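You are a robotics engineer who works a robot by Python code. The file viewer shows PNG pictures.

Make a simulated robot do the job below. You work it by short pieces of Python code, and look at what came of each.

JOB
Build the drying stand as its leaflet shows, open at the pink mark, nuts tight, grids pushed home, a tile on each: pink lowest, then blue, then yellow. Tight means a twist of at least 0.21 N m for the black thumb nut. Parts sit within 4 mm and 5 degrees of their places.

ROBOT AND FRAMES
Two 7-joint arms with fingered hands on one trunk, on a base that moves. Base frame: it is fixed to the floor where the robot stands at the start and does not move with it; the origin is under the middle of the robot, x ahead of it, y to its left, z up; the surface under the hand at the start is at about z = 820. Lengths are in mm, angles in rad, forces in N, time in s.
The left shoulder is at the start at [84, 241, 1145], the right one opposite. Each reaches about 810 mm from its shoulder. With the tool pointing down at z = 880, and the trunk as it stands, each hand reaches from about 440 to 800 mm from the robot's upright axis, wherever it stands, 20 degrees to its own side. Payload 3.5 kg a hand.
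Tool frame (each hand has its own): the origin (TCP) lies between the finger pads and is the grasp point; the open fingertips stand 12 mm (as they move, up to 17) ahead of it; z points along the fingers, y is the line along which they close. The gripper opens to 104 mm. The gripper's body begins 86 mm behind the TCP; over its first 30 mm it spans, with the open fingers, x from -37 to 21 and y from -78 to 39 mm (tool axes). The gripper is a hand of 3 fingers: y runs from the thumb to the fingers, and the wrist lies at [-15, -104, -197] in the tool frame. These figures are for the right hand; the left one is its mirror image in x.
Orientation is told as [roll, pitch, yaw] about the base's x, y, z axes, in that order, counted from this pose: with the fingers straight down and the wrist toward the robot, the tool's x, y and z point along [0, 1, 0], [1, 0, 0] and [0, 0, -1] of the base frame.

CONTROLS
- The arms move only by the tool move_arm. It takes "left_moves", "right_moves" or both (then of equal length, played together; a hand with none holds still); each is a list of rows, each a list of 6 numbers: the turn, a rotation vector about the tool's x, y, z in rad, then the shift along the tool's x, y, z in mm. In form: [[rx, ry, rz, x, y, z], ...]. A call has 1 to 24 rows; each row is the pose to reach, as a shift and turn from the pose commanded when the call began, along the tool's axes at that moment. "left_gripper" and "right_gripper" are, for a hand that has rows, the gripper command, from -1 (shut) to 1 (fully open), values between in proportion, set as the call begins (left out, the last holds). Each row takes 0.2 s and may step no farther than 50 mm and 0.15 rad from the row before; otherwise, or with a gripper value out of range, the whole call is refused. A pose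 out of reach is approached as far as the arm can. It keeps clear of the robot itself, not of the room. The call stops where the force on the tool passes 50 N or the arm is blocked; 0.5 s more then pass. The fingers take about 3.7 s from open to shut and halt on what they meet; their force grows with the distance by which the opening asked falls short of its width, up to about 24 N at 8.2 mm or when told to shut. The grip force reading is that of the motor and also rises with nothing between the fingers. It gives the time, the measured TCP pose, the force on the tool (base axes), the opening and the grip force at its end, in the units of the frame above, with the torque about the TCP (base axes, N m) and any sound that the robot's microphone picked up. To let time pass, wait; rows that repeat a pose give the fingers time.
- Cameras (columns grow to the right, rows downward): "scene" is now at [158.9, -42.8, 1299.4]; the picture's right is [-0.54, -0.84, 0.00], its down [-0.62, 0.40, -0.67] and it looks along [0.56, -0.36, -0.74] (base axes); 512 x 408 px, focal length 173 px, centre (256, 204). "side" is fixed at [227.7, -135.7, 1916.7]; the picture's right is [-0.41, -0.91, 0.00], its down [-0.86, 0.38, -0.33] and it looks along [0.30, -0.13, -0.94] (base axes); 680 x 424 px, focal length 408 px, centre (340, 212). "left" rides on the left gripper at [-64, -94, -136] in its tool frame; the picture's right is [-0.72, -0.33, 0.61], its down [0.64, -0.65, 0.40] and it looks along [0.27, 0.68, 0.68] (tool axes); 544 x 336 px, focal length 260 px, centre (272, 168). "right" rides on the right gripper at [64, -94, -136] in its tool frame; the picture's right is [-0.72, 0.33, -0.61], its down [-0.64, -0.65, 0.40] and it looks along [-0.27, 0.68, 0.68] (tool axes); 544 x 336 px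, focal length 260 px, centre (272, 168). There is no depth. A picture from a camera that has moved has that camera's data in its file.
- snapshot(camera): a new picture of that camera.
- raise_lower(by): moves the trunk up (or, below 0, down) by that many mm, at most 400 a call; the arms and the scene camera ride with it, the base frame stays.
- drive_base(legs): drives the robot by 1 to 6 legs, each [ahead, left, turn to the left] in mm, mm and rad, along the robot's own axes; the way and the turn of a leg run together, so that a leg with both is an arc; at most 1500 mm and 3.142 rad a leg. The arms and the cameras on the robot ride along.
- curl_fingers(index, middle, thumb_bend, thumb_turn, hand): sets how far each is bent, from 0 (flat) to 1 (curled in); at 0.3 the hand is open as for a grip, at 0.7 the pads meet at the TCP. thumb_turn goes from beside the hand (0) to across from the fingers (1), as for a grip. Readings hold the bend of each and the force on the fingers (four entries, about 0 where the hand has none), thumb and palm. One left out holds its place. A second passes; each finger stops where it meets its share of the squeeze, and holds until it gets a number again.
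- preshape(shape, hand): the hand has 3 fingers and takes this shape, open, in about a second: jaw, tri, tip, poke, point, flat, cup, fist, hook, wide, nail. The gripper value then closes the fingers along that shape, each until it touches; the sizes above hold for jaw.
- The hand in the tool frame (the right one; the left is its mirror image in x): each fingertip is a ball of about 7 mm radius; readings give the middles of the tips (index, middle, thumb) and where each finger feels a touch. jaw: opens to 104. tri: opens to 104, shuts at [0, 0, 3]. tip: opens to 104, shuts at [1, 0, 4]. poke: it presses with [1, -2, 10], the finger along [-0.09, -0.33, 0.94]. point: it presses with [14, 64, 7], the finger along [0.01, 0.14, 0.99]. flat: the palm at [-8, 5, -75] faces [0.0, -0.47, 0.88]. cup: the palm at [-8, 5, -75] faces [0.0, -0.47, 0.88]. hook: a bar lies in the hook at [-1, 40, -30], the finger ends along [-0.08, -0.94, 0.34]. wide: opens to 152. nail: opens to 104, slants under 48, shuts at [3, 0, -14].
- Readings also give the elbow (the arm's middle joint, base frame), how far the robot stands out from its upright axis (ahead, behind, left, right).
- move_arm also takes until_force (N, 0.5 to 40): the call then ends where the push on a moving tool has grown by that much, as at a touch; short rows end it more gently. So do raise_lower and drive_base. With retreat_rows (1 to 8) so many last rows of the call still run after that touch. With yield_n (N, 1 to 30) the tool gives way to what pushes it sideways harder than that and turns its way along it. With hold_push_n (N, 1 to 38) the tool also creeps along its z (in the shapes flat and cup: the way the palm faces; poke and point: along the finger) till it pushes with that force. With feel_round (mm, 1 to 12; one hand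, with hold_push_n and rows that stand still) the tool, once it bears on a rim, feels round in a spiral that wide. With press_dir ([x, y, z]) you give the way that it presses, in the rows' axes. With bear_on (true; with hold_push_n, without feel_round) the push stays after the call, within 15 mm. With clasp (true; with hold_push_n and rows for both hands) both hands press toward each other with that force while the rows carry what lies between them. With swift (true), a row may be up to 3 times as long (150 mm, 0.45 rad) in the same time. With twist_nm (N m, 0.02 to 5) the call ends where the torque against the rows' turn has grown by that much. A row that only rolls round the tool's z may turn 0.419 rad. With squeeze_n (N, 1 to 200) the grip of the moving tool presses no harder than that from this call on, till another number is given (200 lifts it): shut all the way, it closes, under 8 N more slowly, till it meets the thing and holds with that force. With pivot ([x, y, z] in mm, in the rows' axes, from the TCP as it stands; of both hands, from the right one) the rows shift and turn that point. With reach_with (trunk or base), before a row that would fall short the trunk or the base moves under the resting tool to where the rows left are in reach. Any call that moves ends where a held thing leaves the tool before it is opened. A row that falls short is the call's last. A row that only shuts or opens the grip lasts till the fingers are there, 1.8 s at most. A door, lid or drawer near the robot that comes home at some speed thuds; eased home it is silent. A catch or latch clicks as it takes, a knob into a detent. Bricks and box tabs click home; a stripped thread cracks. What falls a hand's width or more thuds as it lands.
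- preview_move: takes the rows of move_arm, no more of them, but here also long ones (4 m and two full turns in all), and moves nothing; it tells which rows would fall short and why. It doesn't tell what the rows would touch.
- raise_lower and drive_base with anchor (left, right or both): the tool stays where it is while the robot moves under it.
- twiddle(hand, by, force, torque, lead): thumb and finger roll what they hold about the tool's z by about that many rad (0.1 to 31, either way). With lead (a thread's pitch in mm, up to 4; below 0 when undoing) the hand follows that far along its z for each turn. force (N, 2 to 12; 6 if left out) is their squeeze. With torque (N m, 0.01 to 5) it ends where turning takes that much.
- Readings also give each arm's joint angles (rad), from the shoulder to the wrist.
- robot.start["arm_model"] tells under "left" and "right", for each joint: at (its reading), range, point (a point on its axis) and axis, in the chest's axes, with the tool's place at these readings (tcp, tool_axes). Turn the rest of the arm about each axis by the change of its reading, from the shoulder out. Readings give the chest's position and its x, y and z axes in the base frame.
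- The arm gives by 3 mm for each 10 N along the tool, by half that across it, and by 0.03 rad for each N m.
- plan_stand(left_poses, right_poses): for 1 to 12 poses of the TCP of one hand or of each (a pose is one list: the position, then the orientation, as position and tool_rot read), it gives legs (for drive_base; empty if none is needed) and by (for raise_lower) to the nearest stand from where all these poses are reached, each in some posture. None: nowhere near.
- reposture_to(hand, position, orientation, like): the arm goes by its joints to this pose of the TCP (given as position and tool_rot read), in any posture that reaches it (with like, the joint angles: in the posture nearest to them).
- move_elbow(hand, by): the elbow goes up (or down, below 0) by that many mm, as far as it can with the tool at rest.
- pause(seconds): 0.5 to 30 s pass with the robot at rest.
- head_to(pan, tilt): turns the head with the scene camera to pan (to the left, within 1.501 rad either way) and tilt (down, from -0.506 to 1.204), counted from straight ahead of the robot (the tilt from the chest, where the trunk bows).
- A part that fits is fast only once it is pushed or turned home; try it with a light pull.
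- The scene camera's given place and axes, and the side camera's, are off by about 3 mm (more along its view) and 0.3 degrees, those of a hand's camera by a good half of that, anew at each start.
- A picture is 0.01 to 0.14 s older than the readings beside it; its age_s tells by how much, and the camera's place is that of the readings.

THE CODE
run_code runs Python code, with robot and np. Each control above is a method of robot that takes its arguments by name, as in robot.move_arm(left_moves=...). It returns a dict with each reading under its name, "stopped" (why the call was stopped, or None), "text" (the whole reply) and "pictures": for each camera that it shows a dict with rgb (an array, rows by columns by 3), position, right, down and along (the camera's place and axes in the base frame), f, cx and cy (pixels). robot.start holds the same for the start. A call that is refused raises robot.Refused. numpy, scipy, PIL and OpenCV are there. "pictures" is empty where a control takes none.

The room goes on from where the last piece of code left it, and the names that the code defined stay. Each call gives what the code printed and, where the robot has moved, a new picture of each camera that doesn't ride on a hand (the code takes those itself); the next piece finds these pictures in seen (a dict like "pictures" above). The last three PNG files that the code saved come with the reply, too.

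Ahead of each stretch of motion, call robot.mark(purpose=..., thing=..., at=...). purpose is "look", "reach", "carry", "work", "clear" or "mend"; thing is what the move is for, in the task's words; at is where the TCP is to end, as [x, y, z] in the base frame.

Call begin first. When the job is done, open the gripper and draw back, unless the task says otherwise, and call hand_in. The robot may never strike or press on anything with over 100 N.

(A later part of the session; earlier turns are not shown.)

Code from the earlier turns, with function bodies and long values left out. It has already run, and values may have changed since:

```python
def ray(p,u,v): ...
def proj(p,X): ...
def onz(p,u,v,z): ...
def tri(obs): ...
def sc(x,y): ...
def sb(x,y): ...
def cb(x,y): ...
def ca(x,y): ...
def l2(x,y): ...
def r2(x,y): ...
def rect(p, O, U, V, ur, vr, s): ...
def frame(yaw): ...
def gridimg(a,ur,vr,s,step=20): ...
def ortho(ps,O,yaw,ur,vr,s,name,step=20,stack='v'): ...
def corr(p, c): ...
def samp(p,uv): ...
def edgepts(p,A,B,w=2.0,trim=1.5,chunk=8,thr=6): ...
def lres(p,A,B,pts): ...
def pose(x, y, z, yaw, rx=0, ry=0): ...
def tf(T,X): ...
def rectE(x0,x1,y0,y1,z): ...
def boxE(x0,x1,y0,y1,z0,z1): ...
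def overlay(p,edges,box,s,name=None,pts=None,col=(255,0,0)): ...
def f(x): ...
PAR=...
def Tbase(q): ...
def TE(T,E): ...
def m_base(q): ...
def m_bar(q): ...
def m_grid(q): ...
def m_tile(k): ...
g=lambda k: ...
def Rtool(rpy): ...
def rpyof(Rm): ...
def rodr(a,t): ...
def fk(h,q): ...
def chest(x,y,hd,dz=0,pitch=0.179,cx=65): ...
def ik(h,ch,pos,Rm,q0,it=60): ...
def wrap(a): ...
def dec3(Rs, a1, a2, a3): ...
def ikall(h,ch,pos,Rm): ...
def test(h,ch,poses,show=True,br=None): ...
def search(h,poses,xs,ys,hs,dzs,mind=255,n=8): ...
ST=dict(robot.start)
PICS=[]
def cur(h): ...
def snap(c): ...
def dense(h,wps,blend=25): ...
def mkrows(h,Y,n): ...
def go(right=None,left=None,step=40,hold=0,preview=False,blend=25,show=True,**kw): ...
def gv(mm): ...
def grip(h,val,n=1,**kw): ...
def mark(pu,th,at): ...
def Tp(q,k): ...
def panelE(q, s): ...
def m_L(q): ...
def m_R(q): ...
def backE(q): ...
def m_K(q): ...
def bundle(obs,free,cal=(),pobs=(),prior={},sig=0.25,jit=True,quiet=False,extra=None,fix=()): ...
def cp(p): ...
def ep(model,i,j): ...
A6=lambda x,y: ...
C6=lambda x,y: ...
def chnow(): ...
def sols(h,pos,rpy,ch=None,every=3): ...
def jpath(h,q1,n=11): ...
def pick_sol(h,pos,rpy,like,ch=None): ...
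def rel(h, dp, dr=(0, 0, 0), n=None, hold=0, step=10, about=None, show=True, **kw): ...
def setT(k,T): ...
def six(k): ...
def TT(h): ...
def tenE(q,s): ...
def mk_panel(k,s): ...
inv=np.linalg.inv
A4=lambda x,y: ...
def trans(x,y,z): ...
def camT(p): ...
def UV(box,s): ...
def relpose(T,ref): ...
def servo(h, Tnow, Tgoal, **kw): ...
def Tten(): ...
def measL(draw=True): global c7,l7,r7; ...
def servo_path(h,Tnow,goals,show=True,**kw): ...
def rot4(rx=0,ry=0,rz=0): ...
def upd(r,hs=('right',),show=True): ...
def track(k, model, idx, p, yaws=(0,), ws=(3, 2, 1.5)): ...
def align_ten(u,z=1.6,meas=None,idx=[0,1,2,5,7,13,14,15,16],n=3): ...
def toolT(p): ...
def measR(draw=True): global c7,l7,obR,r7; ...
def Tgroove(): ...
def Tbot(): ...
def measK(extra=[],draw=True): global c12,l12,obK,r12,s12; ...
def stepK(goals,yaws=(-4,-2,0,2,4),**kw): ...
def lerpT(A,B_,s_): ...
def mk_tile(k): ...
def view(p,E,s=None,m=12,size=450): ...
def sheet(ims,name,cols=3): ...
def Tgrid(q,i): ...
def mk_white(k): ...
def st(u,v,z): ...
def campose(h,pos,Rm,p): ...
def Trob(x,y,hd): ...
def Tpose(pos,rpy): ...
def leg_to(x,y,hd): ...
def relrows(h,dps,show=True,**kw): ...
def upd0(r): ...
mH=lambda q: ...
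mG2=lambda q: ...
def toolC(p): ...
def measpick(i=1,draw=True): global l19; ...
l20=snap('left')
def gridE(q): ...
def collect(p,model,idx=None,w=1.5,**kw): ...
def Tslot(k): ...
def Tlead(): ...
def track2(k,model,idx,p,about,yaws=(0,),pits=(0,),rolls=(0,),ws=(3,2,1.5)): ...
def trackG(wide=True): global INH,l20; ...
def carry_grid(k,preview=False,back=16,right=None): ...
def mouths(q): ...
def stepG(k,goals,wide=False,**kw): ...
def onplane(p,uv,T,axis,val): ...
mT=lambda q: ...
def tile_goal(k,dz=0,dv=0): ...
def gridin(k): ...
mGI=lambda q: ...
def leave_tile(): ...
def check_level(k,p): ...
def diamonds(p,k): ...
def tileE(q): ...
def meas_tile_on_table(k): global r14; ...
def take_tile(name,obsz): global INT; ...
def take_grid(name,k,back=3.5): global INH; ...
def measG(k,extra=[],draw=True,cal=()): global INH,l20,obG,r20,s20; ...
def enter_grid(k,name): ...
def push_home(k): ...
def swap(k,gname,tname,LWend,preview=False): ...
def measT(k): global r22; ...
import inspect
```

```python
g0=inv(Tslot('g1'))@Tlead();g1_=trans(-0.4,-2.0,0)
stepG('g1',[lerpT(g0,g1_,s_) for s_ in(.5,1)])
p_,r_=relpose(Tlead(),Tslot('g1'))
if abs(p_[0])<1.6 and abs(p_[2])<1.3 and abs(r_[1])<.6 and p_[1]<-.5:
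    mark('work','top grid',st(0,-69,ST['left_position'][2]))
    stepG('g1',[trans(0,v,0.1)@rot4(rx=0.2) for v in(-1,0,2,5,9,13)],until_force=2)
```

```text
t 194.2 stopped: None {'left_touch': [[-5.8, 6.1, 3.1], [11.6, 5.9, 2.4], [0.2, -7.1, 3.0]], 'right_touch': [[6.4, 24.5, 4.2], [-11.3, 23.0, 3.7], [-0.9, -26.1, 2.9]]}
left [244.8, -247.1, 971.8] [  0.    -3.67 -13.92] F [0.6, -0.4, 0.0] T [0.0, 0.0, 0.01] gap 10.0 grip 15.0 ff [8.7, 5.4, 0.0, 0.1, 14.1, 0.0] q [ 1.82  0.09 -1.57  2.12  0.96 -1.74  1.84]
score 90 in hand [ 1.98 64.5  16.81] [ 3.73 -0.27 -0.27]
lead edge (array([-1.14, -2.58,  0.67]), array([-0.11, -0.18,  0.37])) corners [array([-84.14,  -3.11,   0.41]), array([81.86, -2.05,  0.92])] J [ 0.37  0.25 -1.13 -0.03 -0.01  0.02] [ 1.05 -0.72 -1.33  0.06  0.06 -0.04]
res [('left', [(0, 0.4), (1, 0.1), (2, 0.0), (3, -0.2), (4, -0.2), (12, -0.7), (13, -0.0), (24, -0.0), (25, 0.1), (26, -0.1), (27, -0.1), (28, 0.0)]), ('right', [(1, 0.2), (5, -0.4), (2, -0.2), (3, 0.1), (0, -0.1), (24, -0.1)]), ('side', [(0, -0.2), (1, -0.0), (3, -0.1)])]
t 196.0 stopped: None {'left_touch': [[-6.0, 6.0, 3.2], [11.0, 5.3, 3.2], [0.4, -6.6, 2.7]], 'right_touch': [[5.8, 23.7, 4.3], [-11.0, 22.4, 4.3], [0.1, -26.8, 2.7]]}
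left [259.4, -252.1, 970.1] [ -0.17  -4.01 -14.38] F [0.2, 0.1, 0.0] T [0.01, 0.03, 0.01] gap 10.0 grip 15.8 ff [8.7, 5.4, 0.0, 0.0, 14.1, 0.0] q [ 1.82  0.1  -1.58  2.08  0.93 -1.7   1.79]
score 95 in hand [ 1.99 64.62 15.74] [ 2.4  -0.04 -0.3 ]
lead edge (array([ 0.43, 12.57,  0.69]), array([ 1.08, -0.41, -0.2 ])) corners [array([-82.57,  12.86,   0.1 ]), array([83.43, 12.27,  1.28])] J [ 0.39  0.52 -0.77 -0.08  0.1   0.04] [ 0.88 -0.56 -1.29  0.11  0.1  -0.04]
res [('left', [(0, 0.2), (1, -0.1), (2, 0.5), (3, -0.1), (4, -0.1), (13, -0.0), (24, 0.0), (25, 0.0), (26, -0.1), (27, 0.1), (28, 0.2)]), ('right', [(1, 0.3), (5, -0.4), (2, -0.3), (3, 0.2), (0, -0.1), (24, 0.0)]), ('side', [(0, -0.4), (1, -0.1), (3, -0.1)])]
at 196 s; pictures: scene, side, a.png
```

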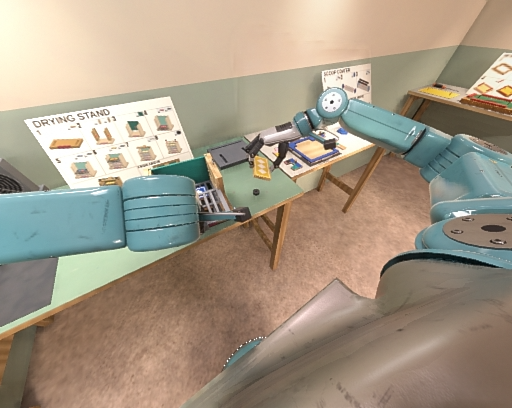

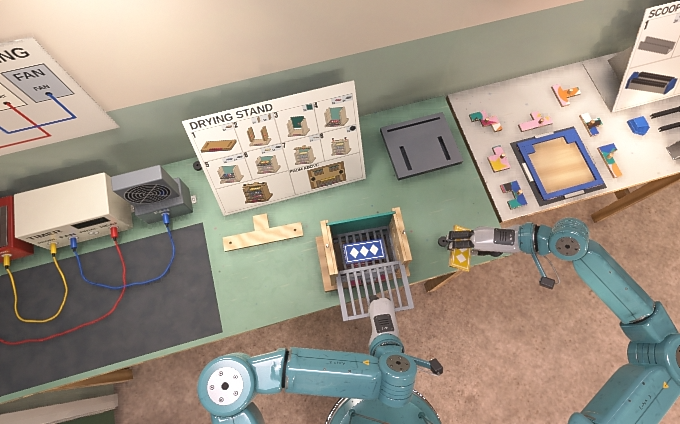

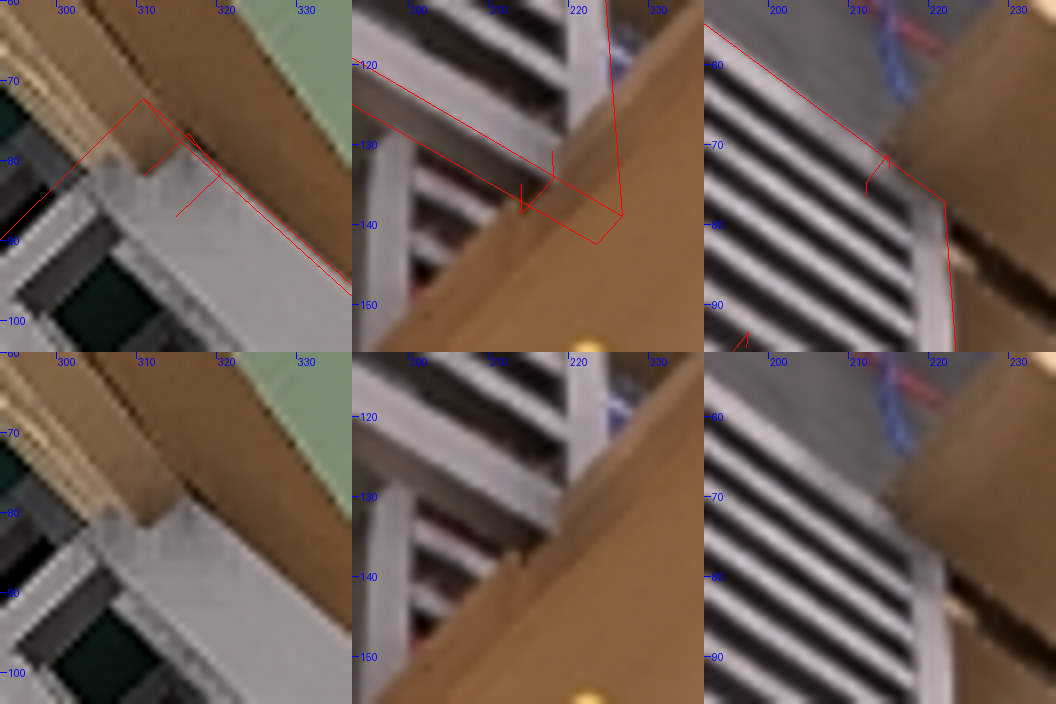

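```python
push_home('g1')
print(ST.get('sound'), [k for k in ST.keys()])
```

```text
t 201.3 stopped: stopped in row 13 (left hand): the force on the tool changed by as much as was asked; the commanded pose now lies on the row's line, as far along as the tool got {'left_touch': [[-6.1, 6.0, 3.6], [11.3, 5.8, 2.9], [0.4, -7.0, 2.6]], 'right_touch': [[6.2, 24.0, 3.4], [-11.0, 23.4, 3.8], [-0.1, -25.8, 2.9]]}
left [361.6, -277.9, 971.6] [  0.    -3.04 -14.38] F [-1.4, 0.1, -0.4] T [0.01, 0.04, -0.01] gap 9.6 grip 15.5 ff [8.5, 4.8, 0.0, 0.0, 15.1, 0.0] q [ 1.82  0.08 -1.6   1.67  0.94 -1.47  1.48]
travel 105.40120962150633
grid (array([  0.27,  -5.62, 117.34]), array([0.  , 0.  , 0.04])) [-0.19  0.57 -0.65 -0.01 -0.13 -0.07]
None ['stopped', 'text', 'time', 'left_position', 'left_tool_rot', 'left_contact_force', 'left_torque', 'left_finger_gap', 'left_grasp_force', 'left_shape', 'left_bend', 'left_finger forces', 'left_fingertips', 'left_joint angles', 'left_elbow', 'right_position', 'right_tool_rot', 'right_contact_force', 'right_torque', 'right_finger_gap', 'right_grasp_force', 'right_shape', 'right_bend', 'right_finger forces', 'right_fingertips', 'right_joint angles', 'right_elbow', 'trunk travel left (down, up)', 'robot x, y, heading', 'stands out', 'chest position', 'chest axes', 'head pan, tilt', 'pictures', 'arm_model', "left joints allow a turn about the tool's z of", "right joints allow a turn about the tool's z of", 'left_mean force', 'right_mean force', 'right_touch', 'stopped in row 9 (right hand)', 'stopped in row 5 (right hand)', 'stopped in row 16 (right hand)', 'stopped in row 6 (right hand)', 'left_touch', 'stopped in row 6 (left hand)', 'stopped in row 13 (left hand)', 'stopped in row 7 (right hand)']
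at 201 s; pictures: scene, side, a.png
```

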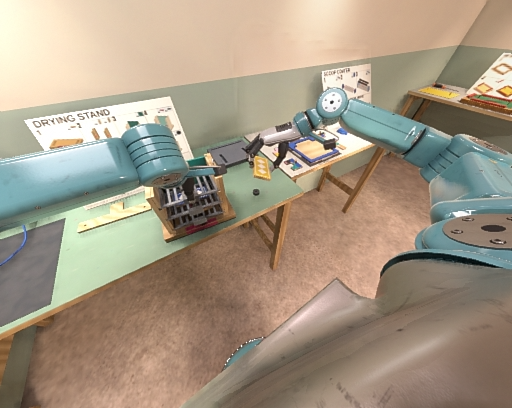

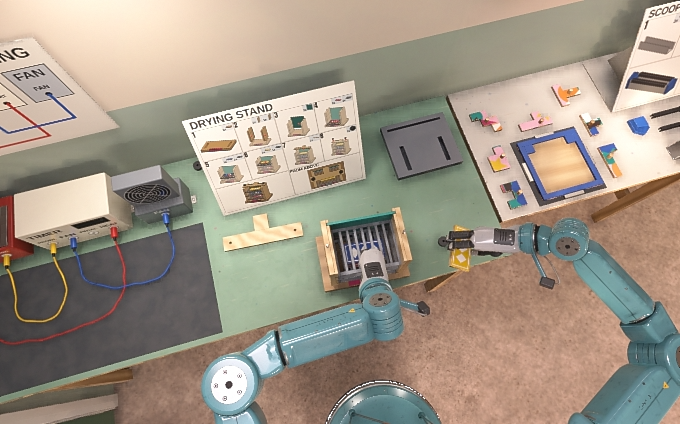

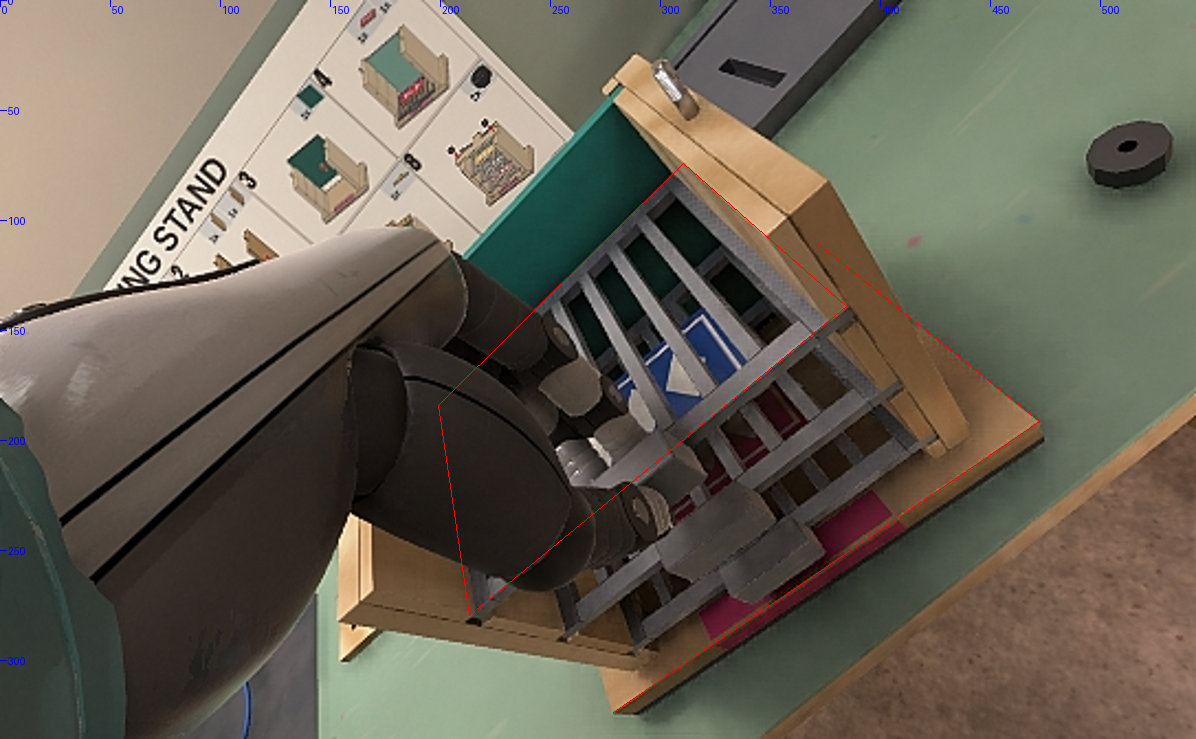

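```python
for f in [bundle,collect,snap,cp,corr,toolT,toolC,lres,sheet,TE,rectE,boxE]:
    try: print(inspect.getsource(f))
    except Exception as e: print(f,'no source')
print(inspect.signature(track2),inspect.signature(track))
s30=snap('side');overlay(cp(s30),m_bar(PAR),(150,110,330,270),6,'a.png')
print(len(PICS),type(PICS))
```

```text
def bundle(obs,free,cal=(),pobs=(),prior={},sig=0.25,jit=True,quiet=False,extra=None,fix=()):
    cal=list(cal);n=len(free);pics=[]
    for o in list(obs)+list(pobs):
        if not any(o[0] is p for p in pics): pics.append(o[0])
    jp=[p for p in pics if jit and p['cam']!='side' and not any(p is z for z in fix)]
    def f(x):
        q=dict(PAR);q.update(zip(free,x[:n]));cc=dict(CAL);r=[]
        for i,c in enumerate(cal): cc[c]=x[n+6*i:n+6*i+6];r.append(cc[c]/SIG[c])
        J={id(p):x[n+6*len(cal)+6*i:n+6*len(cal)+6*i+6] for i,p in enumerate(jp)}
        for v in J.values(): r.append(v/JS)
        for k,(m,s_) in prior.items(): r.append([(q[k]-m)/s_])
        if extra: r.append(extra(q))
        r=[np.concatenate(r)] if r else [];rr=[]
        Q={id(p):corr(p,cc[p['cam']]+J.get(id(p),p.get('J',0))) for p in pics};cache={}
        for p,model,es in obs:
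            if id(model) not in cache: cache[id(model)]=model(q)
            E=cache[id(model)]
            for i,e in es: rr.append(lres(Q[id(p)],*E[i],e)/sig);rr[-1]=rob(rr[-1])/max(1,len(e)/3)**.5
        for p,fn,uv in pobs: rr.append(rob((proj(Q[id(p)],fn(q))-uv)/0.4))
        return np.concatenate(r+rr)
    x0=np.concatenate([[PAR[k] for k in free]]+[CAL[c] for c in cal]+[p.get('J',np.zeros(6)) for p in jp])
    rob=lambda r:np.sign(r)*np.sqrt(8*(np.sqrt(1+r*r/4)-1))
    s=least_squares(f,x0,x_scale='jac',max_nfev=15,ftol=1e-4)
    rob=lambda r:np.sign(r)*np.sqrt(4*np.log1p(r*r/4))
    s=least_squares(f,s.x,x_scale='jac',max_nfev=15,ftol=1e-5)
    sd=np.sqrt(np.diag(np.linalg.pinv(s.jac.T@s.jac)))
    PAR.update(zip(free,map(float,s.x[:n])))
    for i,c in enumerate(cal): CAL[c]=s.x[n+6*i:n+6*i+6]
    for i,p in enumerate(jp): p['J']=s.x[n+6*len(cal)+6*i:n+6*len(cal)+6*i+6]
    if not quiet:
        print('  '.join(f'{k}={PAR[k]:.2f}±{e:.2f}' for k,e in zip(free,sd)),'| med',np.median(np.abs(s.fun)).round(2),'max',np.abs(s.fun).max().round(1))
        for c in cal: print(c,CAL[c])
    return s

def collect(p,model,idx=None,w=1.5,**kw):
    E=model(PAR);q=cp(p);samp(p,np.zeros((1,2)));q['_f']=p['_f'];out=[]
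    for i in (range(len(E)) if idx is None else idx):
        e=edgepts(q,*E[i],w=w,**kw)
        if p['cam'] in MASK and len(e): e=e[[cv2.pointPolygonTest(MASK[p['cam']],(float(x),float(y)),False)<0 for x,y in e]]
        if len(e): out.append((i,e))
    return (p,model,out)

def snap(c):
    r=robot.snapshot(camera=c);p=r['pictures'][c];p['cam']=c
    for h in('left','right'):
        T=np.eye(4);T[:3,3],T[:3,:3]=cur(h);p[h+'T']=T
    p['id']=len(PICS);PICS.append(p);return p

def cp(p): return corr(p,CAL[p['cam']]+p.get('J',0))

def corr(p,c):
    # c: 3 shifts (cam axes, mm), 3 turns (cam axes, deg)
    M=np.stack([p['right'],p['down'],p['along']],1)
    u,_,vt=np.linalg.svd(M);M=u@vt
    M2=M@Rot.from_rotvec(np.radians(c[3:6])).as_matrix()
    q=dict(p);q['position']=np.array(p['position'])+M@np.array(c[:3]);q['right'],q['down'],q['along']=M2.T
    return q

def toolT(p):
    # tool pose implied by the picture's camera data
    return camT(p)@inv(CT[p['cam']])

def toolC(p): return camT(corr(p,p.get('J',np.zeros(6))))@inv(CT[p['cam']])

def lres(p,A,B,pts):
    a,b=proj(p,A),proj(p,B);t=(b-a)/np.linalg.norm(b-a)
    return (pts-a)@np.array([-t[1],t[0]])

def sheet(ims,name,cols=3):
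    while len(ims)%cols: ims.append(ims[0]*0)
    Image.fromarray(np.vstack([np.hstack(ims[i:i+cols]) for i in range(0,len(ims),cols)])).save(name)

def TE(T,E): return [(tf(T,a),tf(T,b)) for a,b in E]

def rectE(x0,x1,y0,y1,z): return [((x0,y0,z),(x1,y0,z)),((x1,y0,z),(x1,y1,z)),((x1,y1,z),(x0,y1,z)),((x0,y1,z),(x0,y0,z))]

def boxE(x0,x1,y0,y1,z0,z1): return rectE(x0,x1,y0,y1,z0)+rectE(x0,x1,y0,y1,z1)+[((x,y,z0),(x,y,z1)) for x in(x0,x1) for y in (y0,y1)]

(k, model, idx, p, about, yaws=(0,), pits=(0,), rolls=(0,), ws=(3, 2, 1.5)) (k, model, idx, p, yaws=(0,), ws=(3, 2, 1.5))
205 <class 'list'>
at 201 s; pictures: a.png
```

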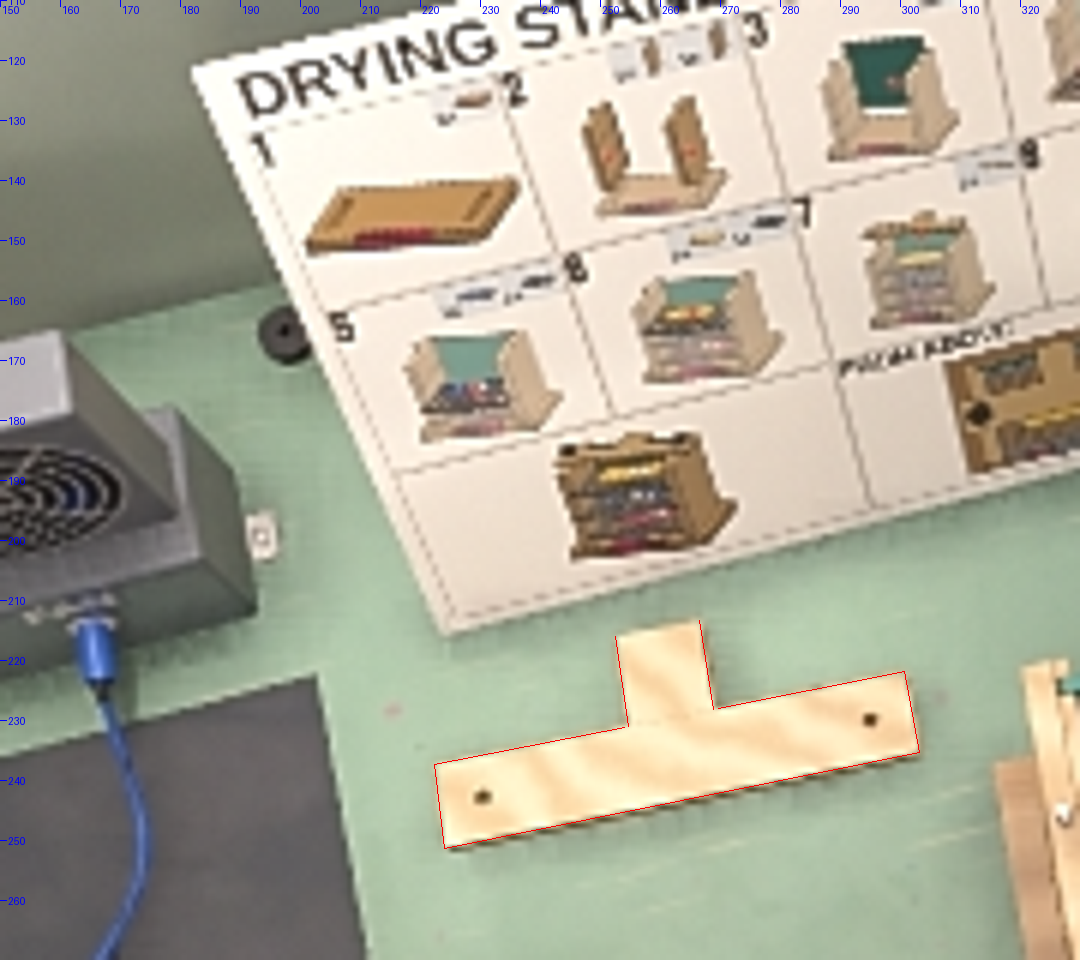

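```python
N=np.array([876.3,32.7,831.5]);L_=[]
for p in PICS:
    q=cp(p);dd=(N-q['position'])@q['along']
    if dd>0:
        uv=proj(q,N);H_,W_=np.array(p['rgb']).shape[:2]
        if 5<uv[0]<W_-5 and 5<uv[1]<H_-5 and p['cam']!='side': L_.append((p['id'],p['cam'],int(np.linalg.norm(N-q['position'])),uv.round(),np.round(q['position'])))
seenp=[]
for l in L_:
    if any(l[1]==s[1] and np.linalg.norm(l[4]-s[4])<25 for s in seenp): continue
    seenp.append(l);print(l)
q=cp(s30)
for nm,uv in dict(leafBL=(224,215.6),leafB=(329,189.5),wall1=(162,164.5),wall2=(191,157.7),fanbaseFR=(192.8,212),fanbaseBR=(189,188),part=(193.5,199)).items(): print(nm,onz(q,*uv,820.5))
```

```text
(0, 'scene', 955, array([ 15., 228.]), array([ 189., -440., 1297.]))
(1, 'left', 800, array([179., 256.]), array([ 459., -501., 1257.]))
(4, 'left', 655, array([133., 265.]), array([ 249.,  -36., 1012.]))
(7, 'right', 852, array([313., 127.]), array([ 549., -624., 1265.]))
(8, 'right', 776, array([348.,  94.]), array([ 568., -623., 1111.]))
(10, 'right', 786, array([340., 100.]), array([ 567., -622., 1140.]))
(14, 'right', 678, array([378., 218.]), array([ 368., -288., 1145.]))
(51, 'right', 668, array([388., 224.]), array([ 368., -292., 1120.]))
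(64, 'right', 878, array([356.,  81.]), array([ 553., -735., 1109.]))
(65, 'right', 893, array([345.,  90.]), array([ 553., -736., 1151.]))
(66, 'right', 792, array([389., 174.]), array([ 328., -455., 1132.]))
(98, 'right', 697, array([96., 10.]), array([ 393., -224., 1264.]))
(114, 'right', 709, array([451., 185.]), array([ 528., -565.,  993.]))
(117, 'right', 931, array([304., 122.]), array([ 192., -568., 1028.]))
(118, 'left', 808, array([153., 202.]), array([ 104.,  188., 1011.]))
(124, 'scene', 1019, array([ 73., 184.]), array([   3., -209., 1299.]))
(130, 'left', 844, array([121., 167.]), array([ 110., -279., 1004.]))
(139, 'left', 817, array([117., 169.]), array([ 144., -288., 1002.]))
(143, 'left', 740, array([109., 195.]), array([ 245., -314., 1003.]))
(156, 'right', 938, array([297., 128.]), array([ 189., -565., 1057.]))
(161, 'left', 847, array([142., 170.]), array([ 119., -280., 1049.]))
(172, 'left', 827, array([134., 175.]), array([ 145., -285., 1050.]))
(176, 'left', 750, array([127., 203.]), array([ 246., -311., 1053.]))
(183, 'right', 947, array([290., 133.]), array([ 189., -564., 1093.]))
(187, 'left', 865, array([147., 178.]), array([ 116., -281., 1103.]))
(199, 'left', 840, array([148., 182.]), array([ 145., -285., 1099.]))
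(203, 'left', 766, array([145., 207.]), array([ 247., -313., 1101.]))
leafBL [699.52  13.16 820.5 ]
leafB [ 650.89 -290.85  820.5 ]
wall1 [926.99 129.24 820.5 ]
wall2 [913.34  44.01 820.5 ]
fanbaseFR [746.14  90.72 820.5 ]
fanbaseBR [821.66  78.59 820.5 ]
part [783.41  76.96 820.5 ]
at 201 s; pictures: none, as the robot has not moved
```

```python
ims=[]
for i in (4,14,118,203,124,66):
    q=cp(PICS[i]);c=proj(q,N+[0,0,50]).astype(int);box=(int(c[0]-55),int(c[1]-55),int(c[0]+55),int(c[1]+55))
    ims.append(np.array(overlay(q,[],box,5,pts=[proj(q,N)])))
sheet(ims,'a.png')
overlay(cp(s30),[],(95,140,225,240),9,'b.png')
```

```text
at 201 s; pictures: a.png, b.png
```

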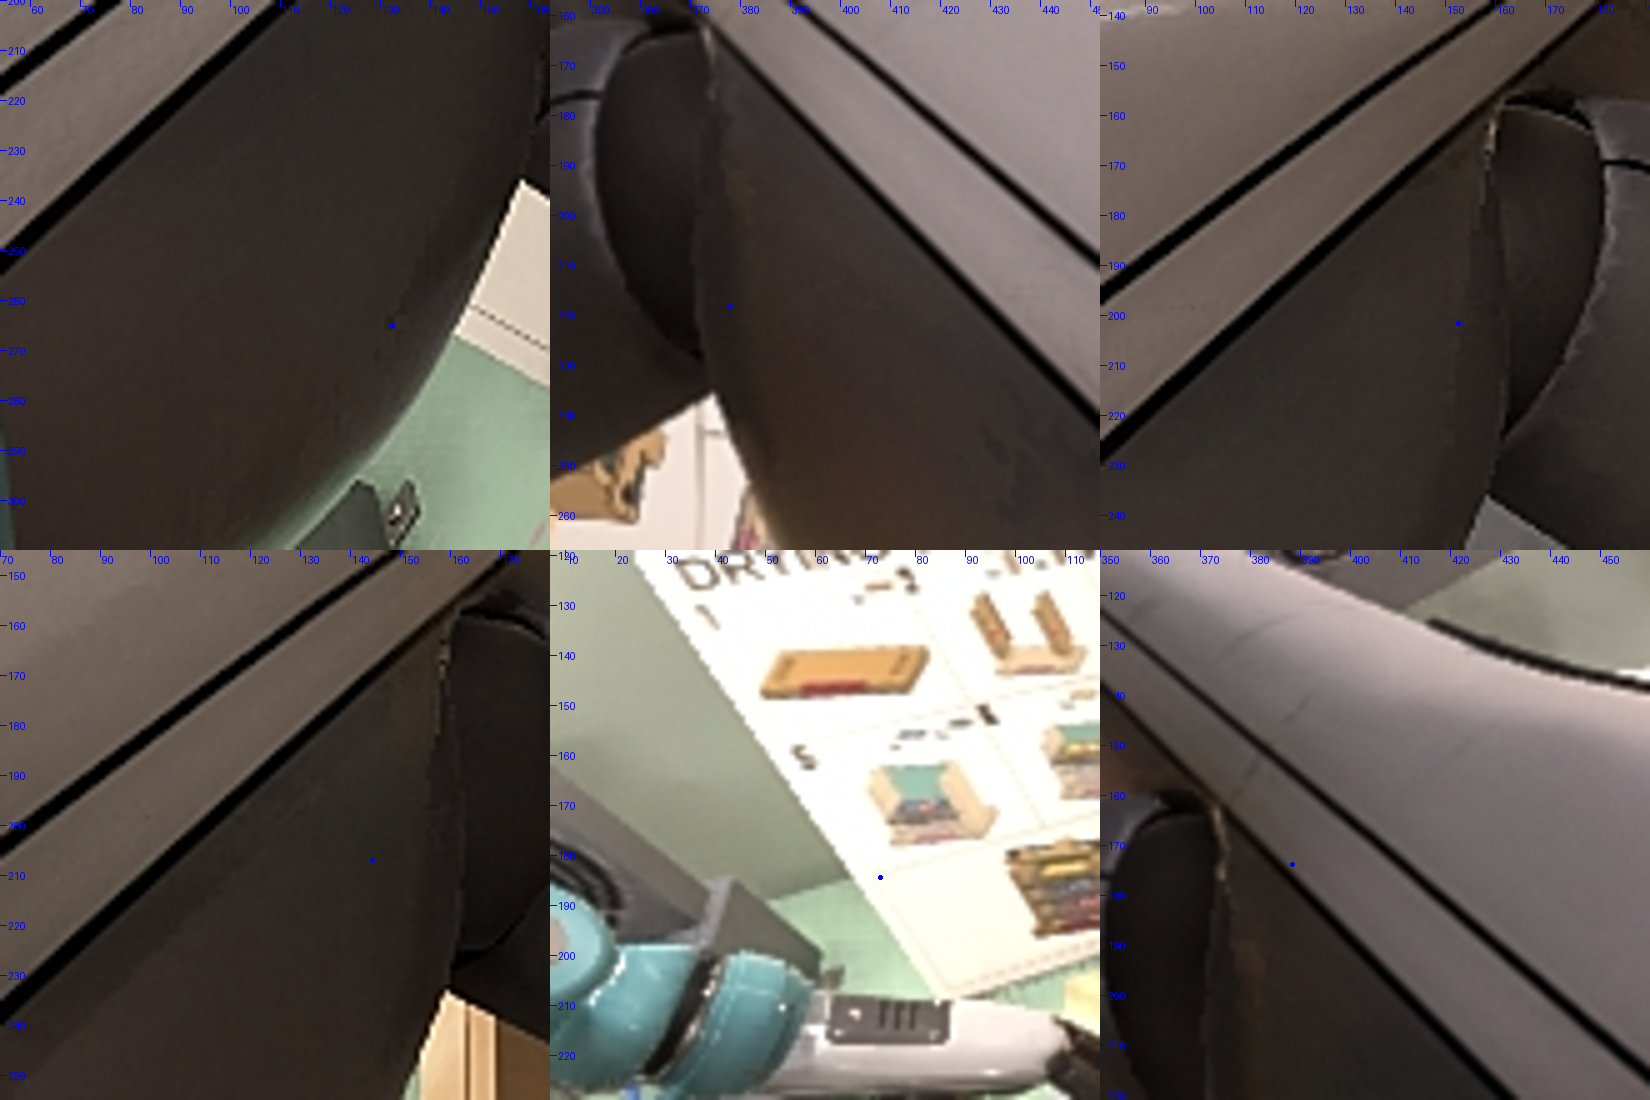

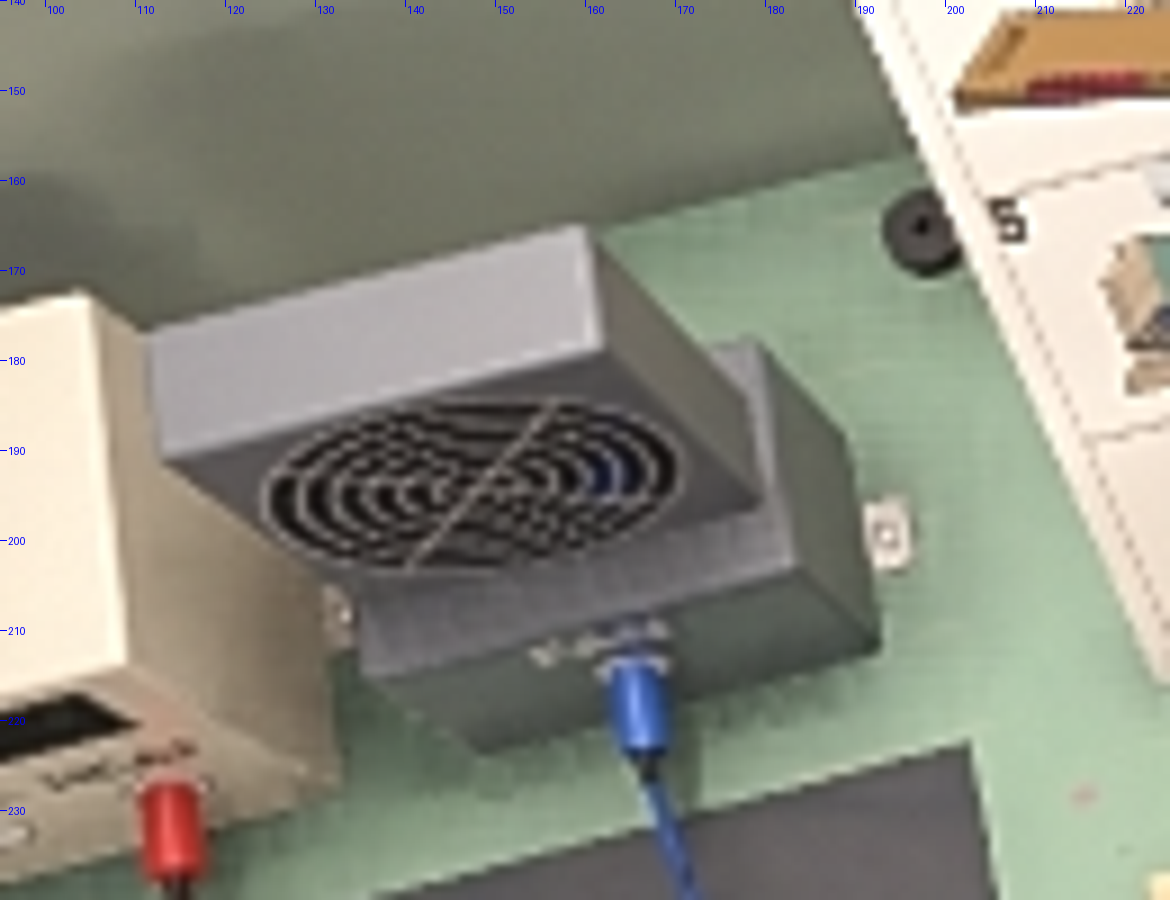

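```python
TN=pose(876.3,32.7,820.5,-8.6)
q=cp(s30)
def vert(q,P0,uv):
    from scipy.optimize import minimize_scalar
    s=minimize_scalar(lambda z:np.linalg.norm(proj(q,[P0[0],P0[1],z])-uv),bounds=(800,1200),method='bounded');return s.x,s.fun
A=onz(q,192.8,212,820.5);h1=vert(q,A,(183,203));print('base FR',tf(inv(TN),A),h1)
print('base BR',tf(inv(TN),onz(q,179,177.8,h1[0])),'base FL',tf(inv(TN),onz(q,135.5,215.3,h1[0])))
B=onz(q,179.2,196.2,h1[0]);h2=vert(q,B,(161.8,179));print('body FR',tf(inv(TN),B),h2)
print('body BR',tf(inv(TN),onz(q,159.8,165,h2[0])),'body FL',tf(inv(TN),onz(q,113,191,h2[0])))
for nm,P in dict(leafBL=[699.5,13.2,820.5],leafB=[650.9,-290.85,820.5],leafTL=[847.7,-8.1,1085.5],leafTR=[786.2,-424.1,1084.7],edge1=[927,129.2,820.5],edge2=[913.3,44,820.5],part=[783.4,77,820.5]).items(): print(nm,tf(inv(TN),P))
ims=[np.array(overlay(cp(PICS[i]),[],(0,0,544,336),1.5)) for i in (7,8,117,183,98,1)]
sheet(ims,'a.png',cols=2)
overlay(cp(s30),[],(0,0,680,424),2,'b.png')
overlay(cp(PICS[124]),[],(0,0,512,408),2.5,'c.png')
```

```text
base FR [ -37.9  -137.37    0.  ] (np.float64(895.5328595051291), np.float64(0.323810361114198))
base BR [-38.38 -61.67  75.03] base FL [-164.66 -138.83   75.03]
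body FR [ -45.57 -115.68   75.03] (np.float64(1009.1881357189405), np.float64(0.09358080932353374))
body BR [-45.28 -76.69 188.69] body FL [-162.28 -115.6   188.69]
leafBL [  45.72 -171.9     0.  ]
leafB [ 353.62 -174.48    0.  ]
leafTL [ 44.62 -22.18 265.  ]
leafTR [465.14 -20.78 264.2 ]
edge1 [-103.    35.7    0. ]
edge2 [-16.71  34.89   0.  ]
part [-29.91 -98.48   0.  ]
at 201 s; pictures: a.png, b.png, c.png
```

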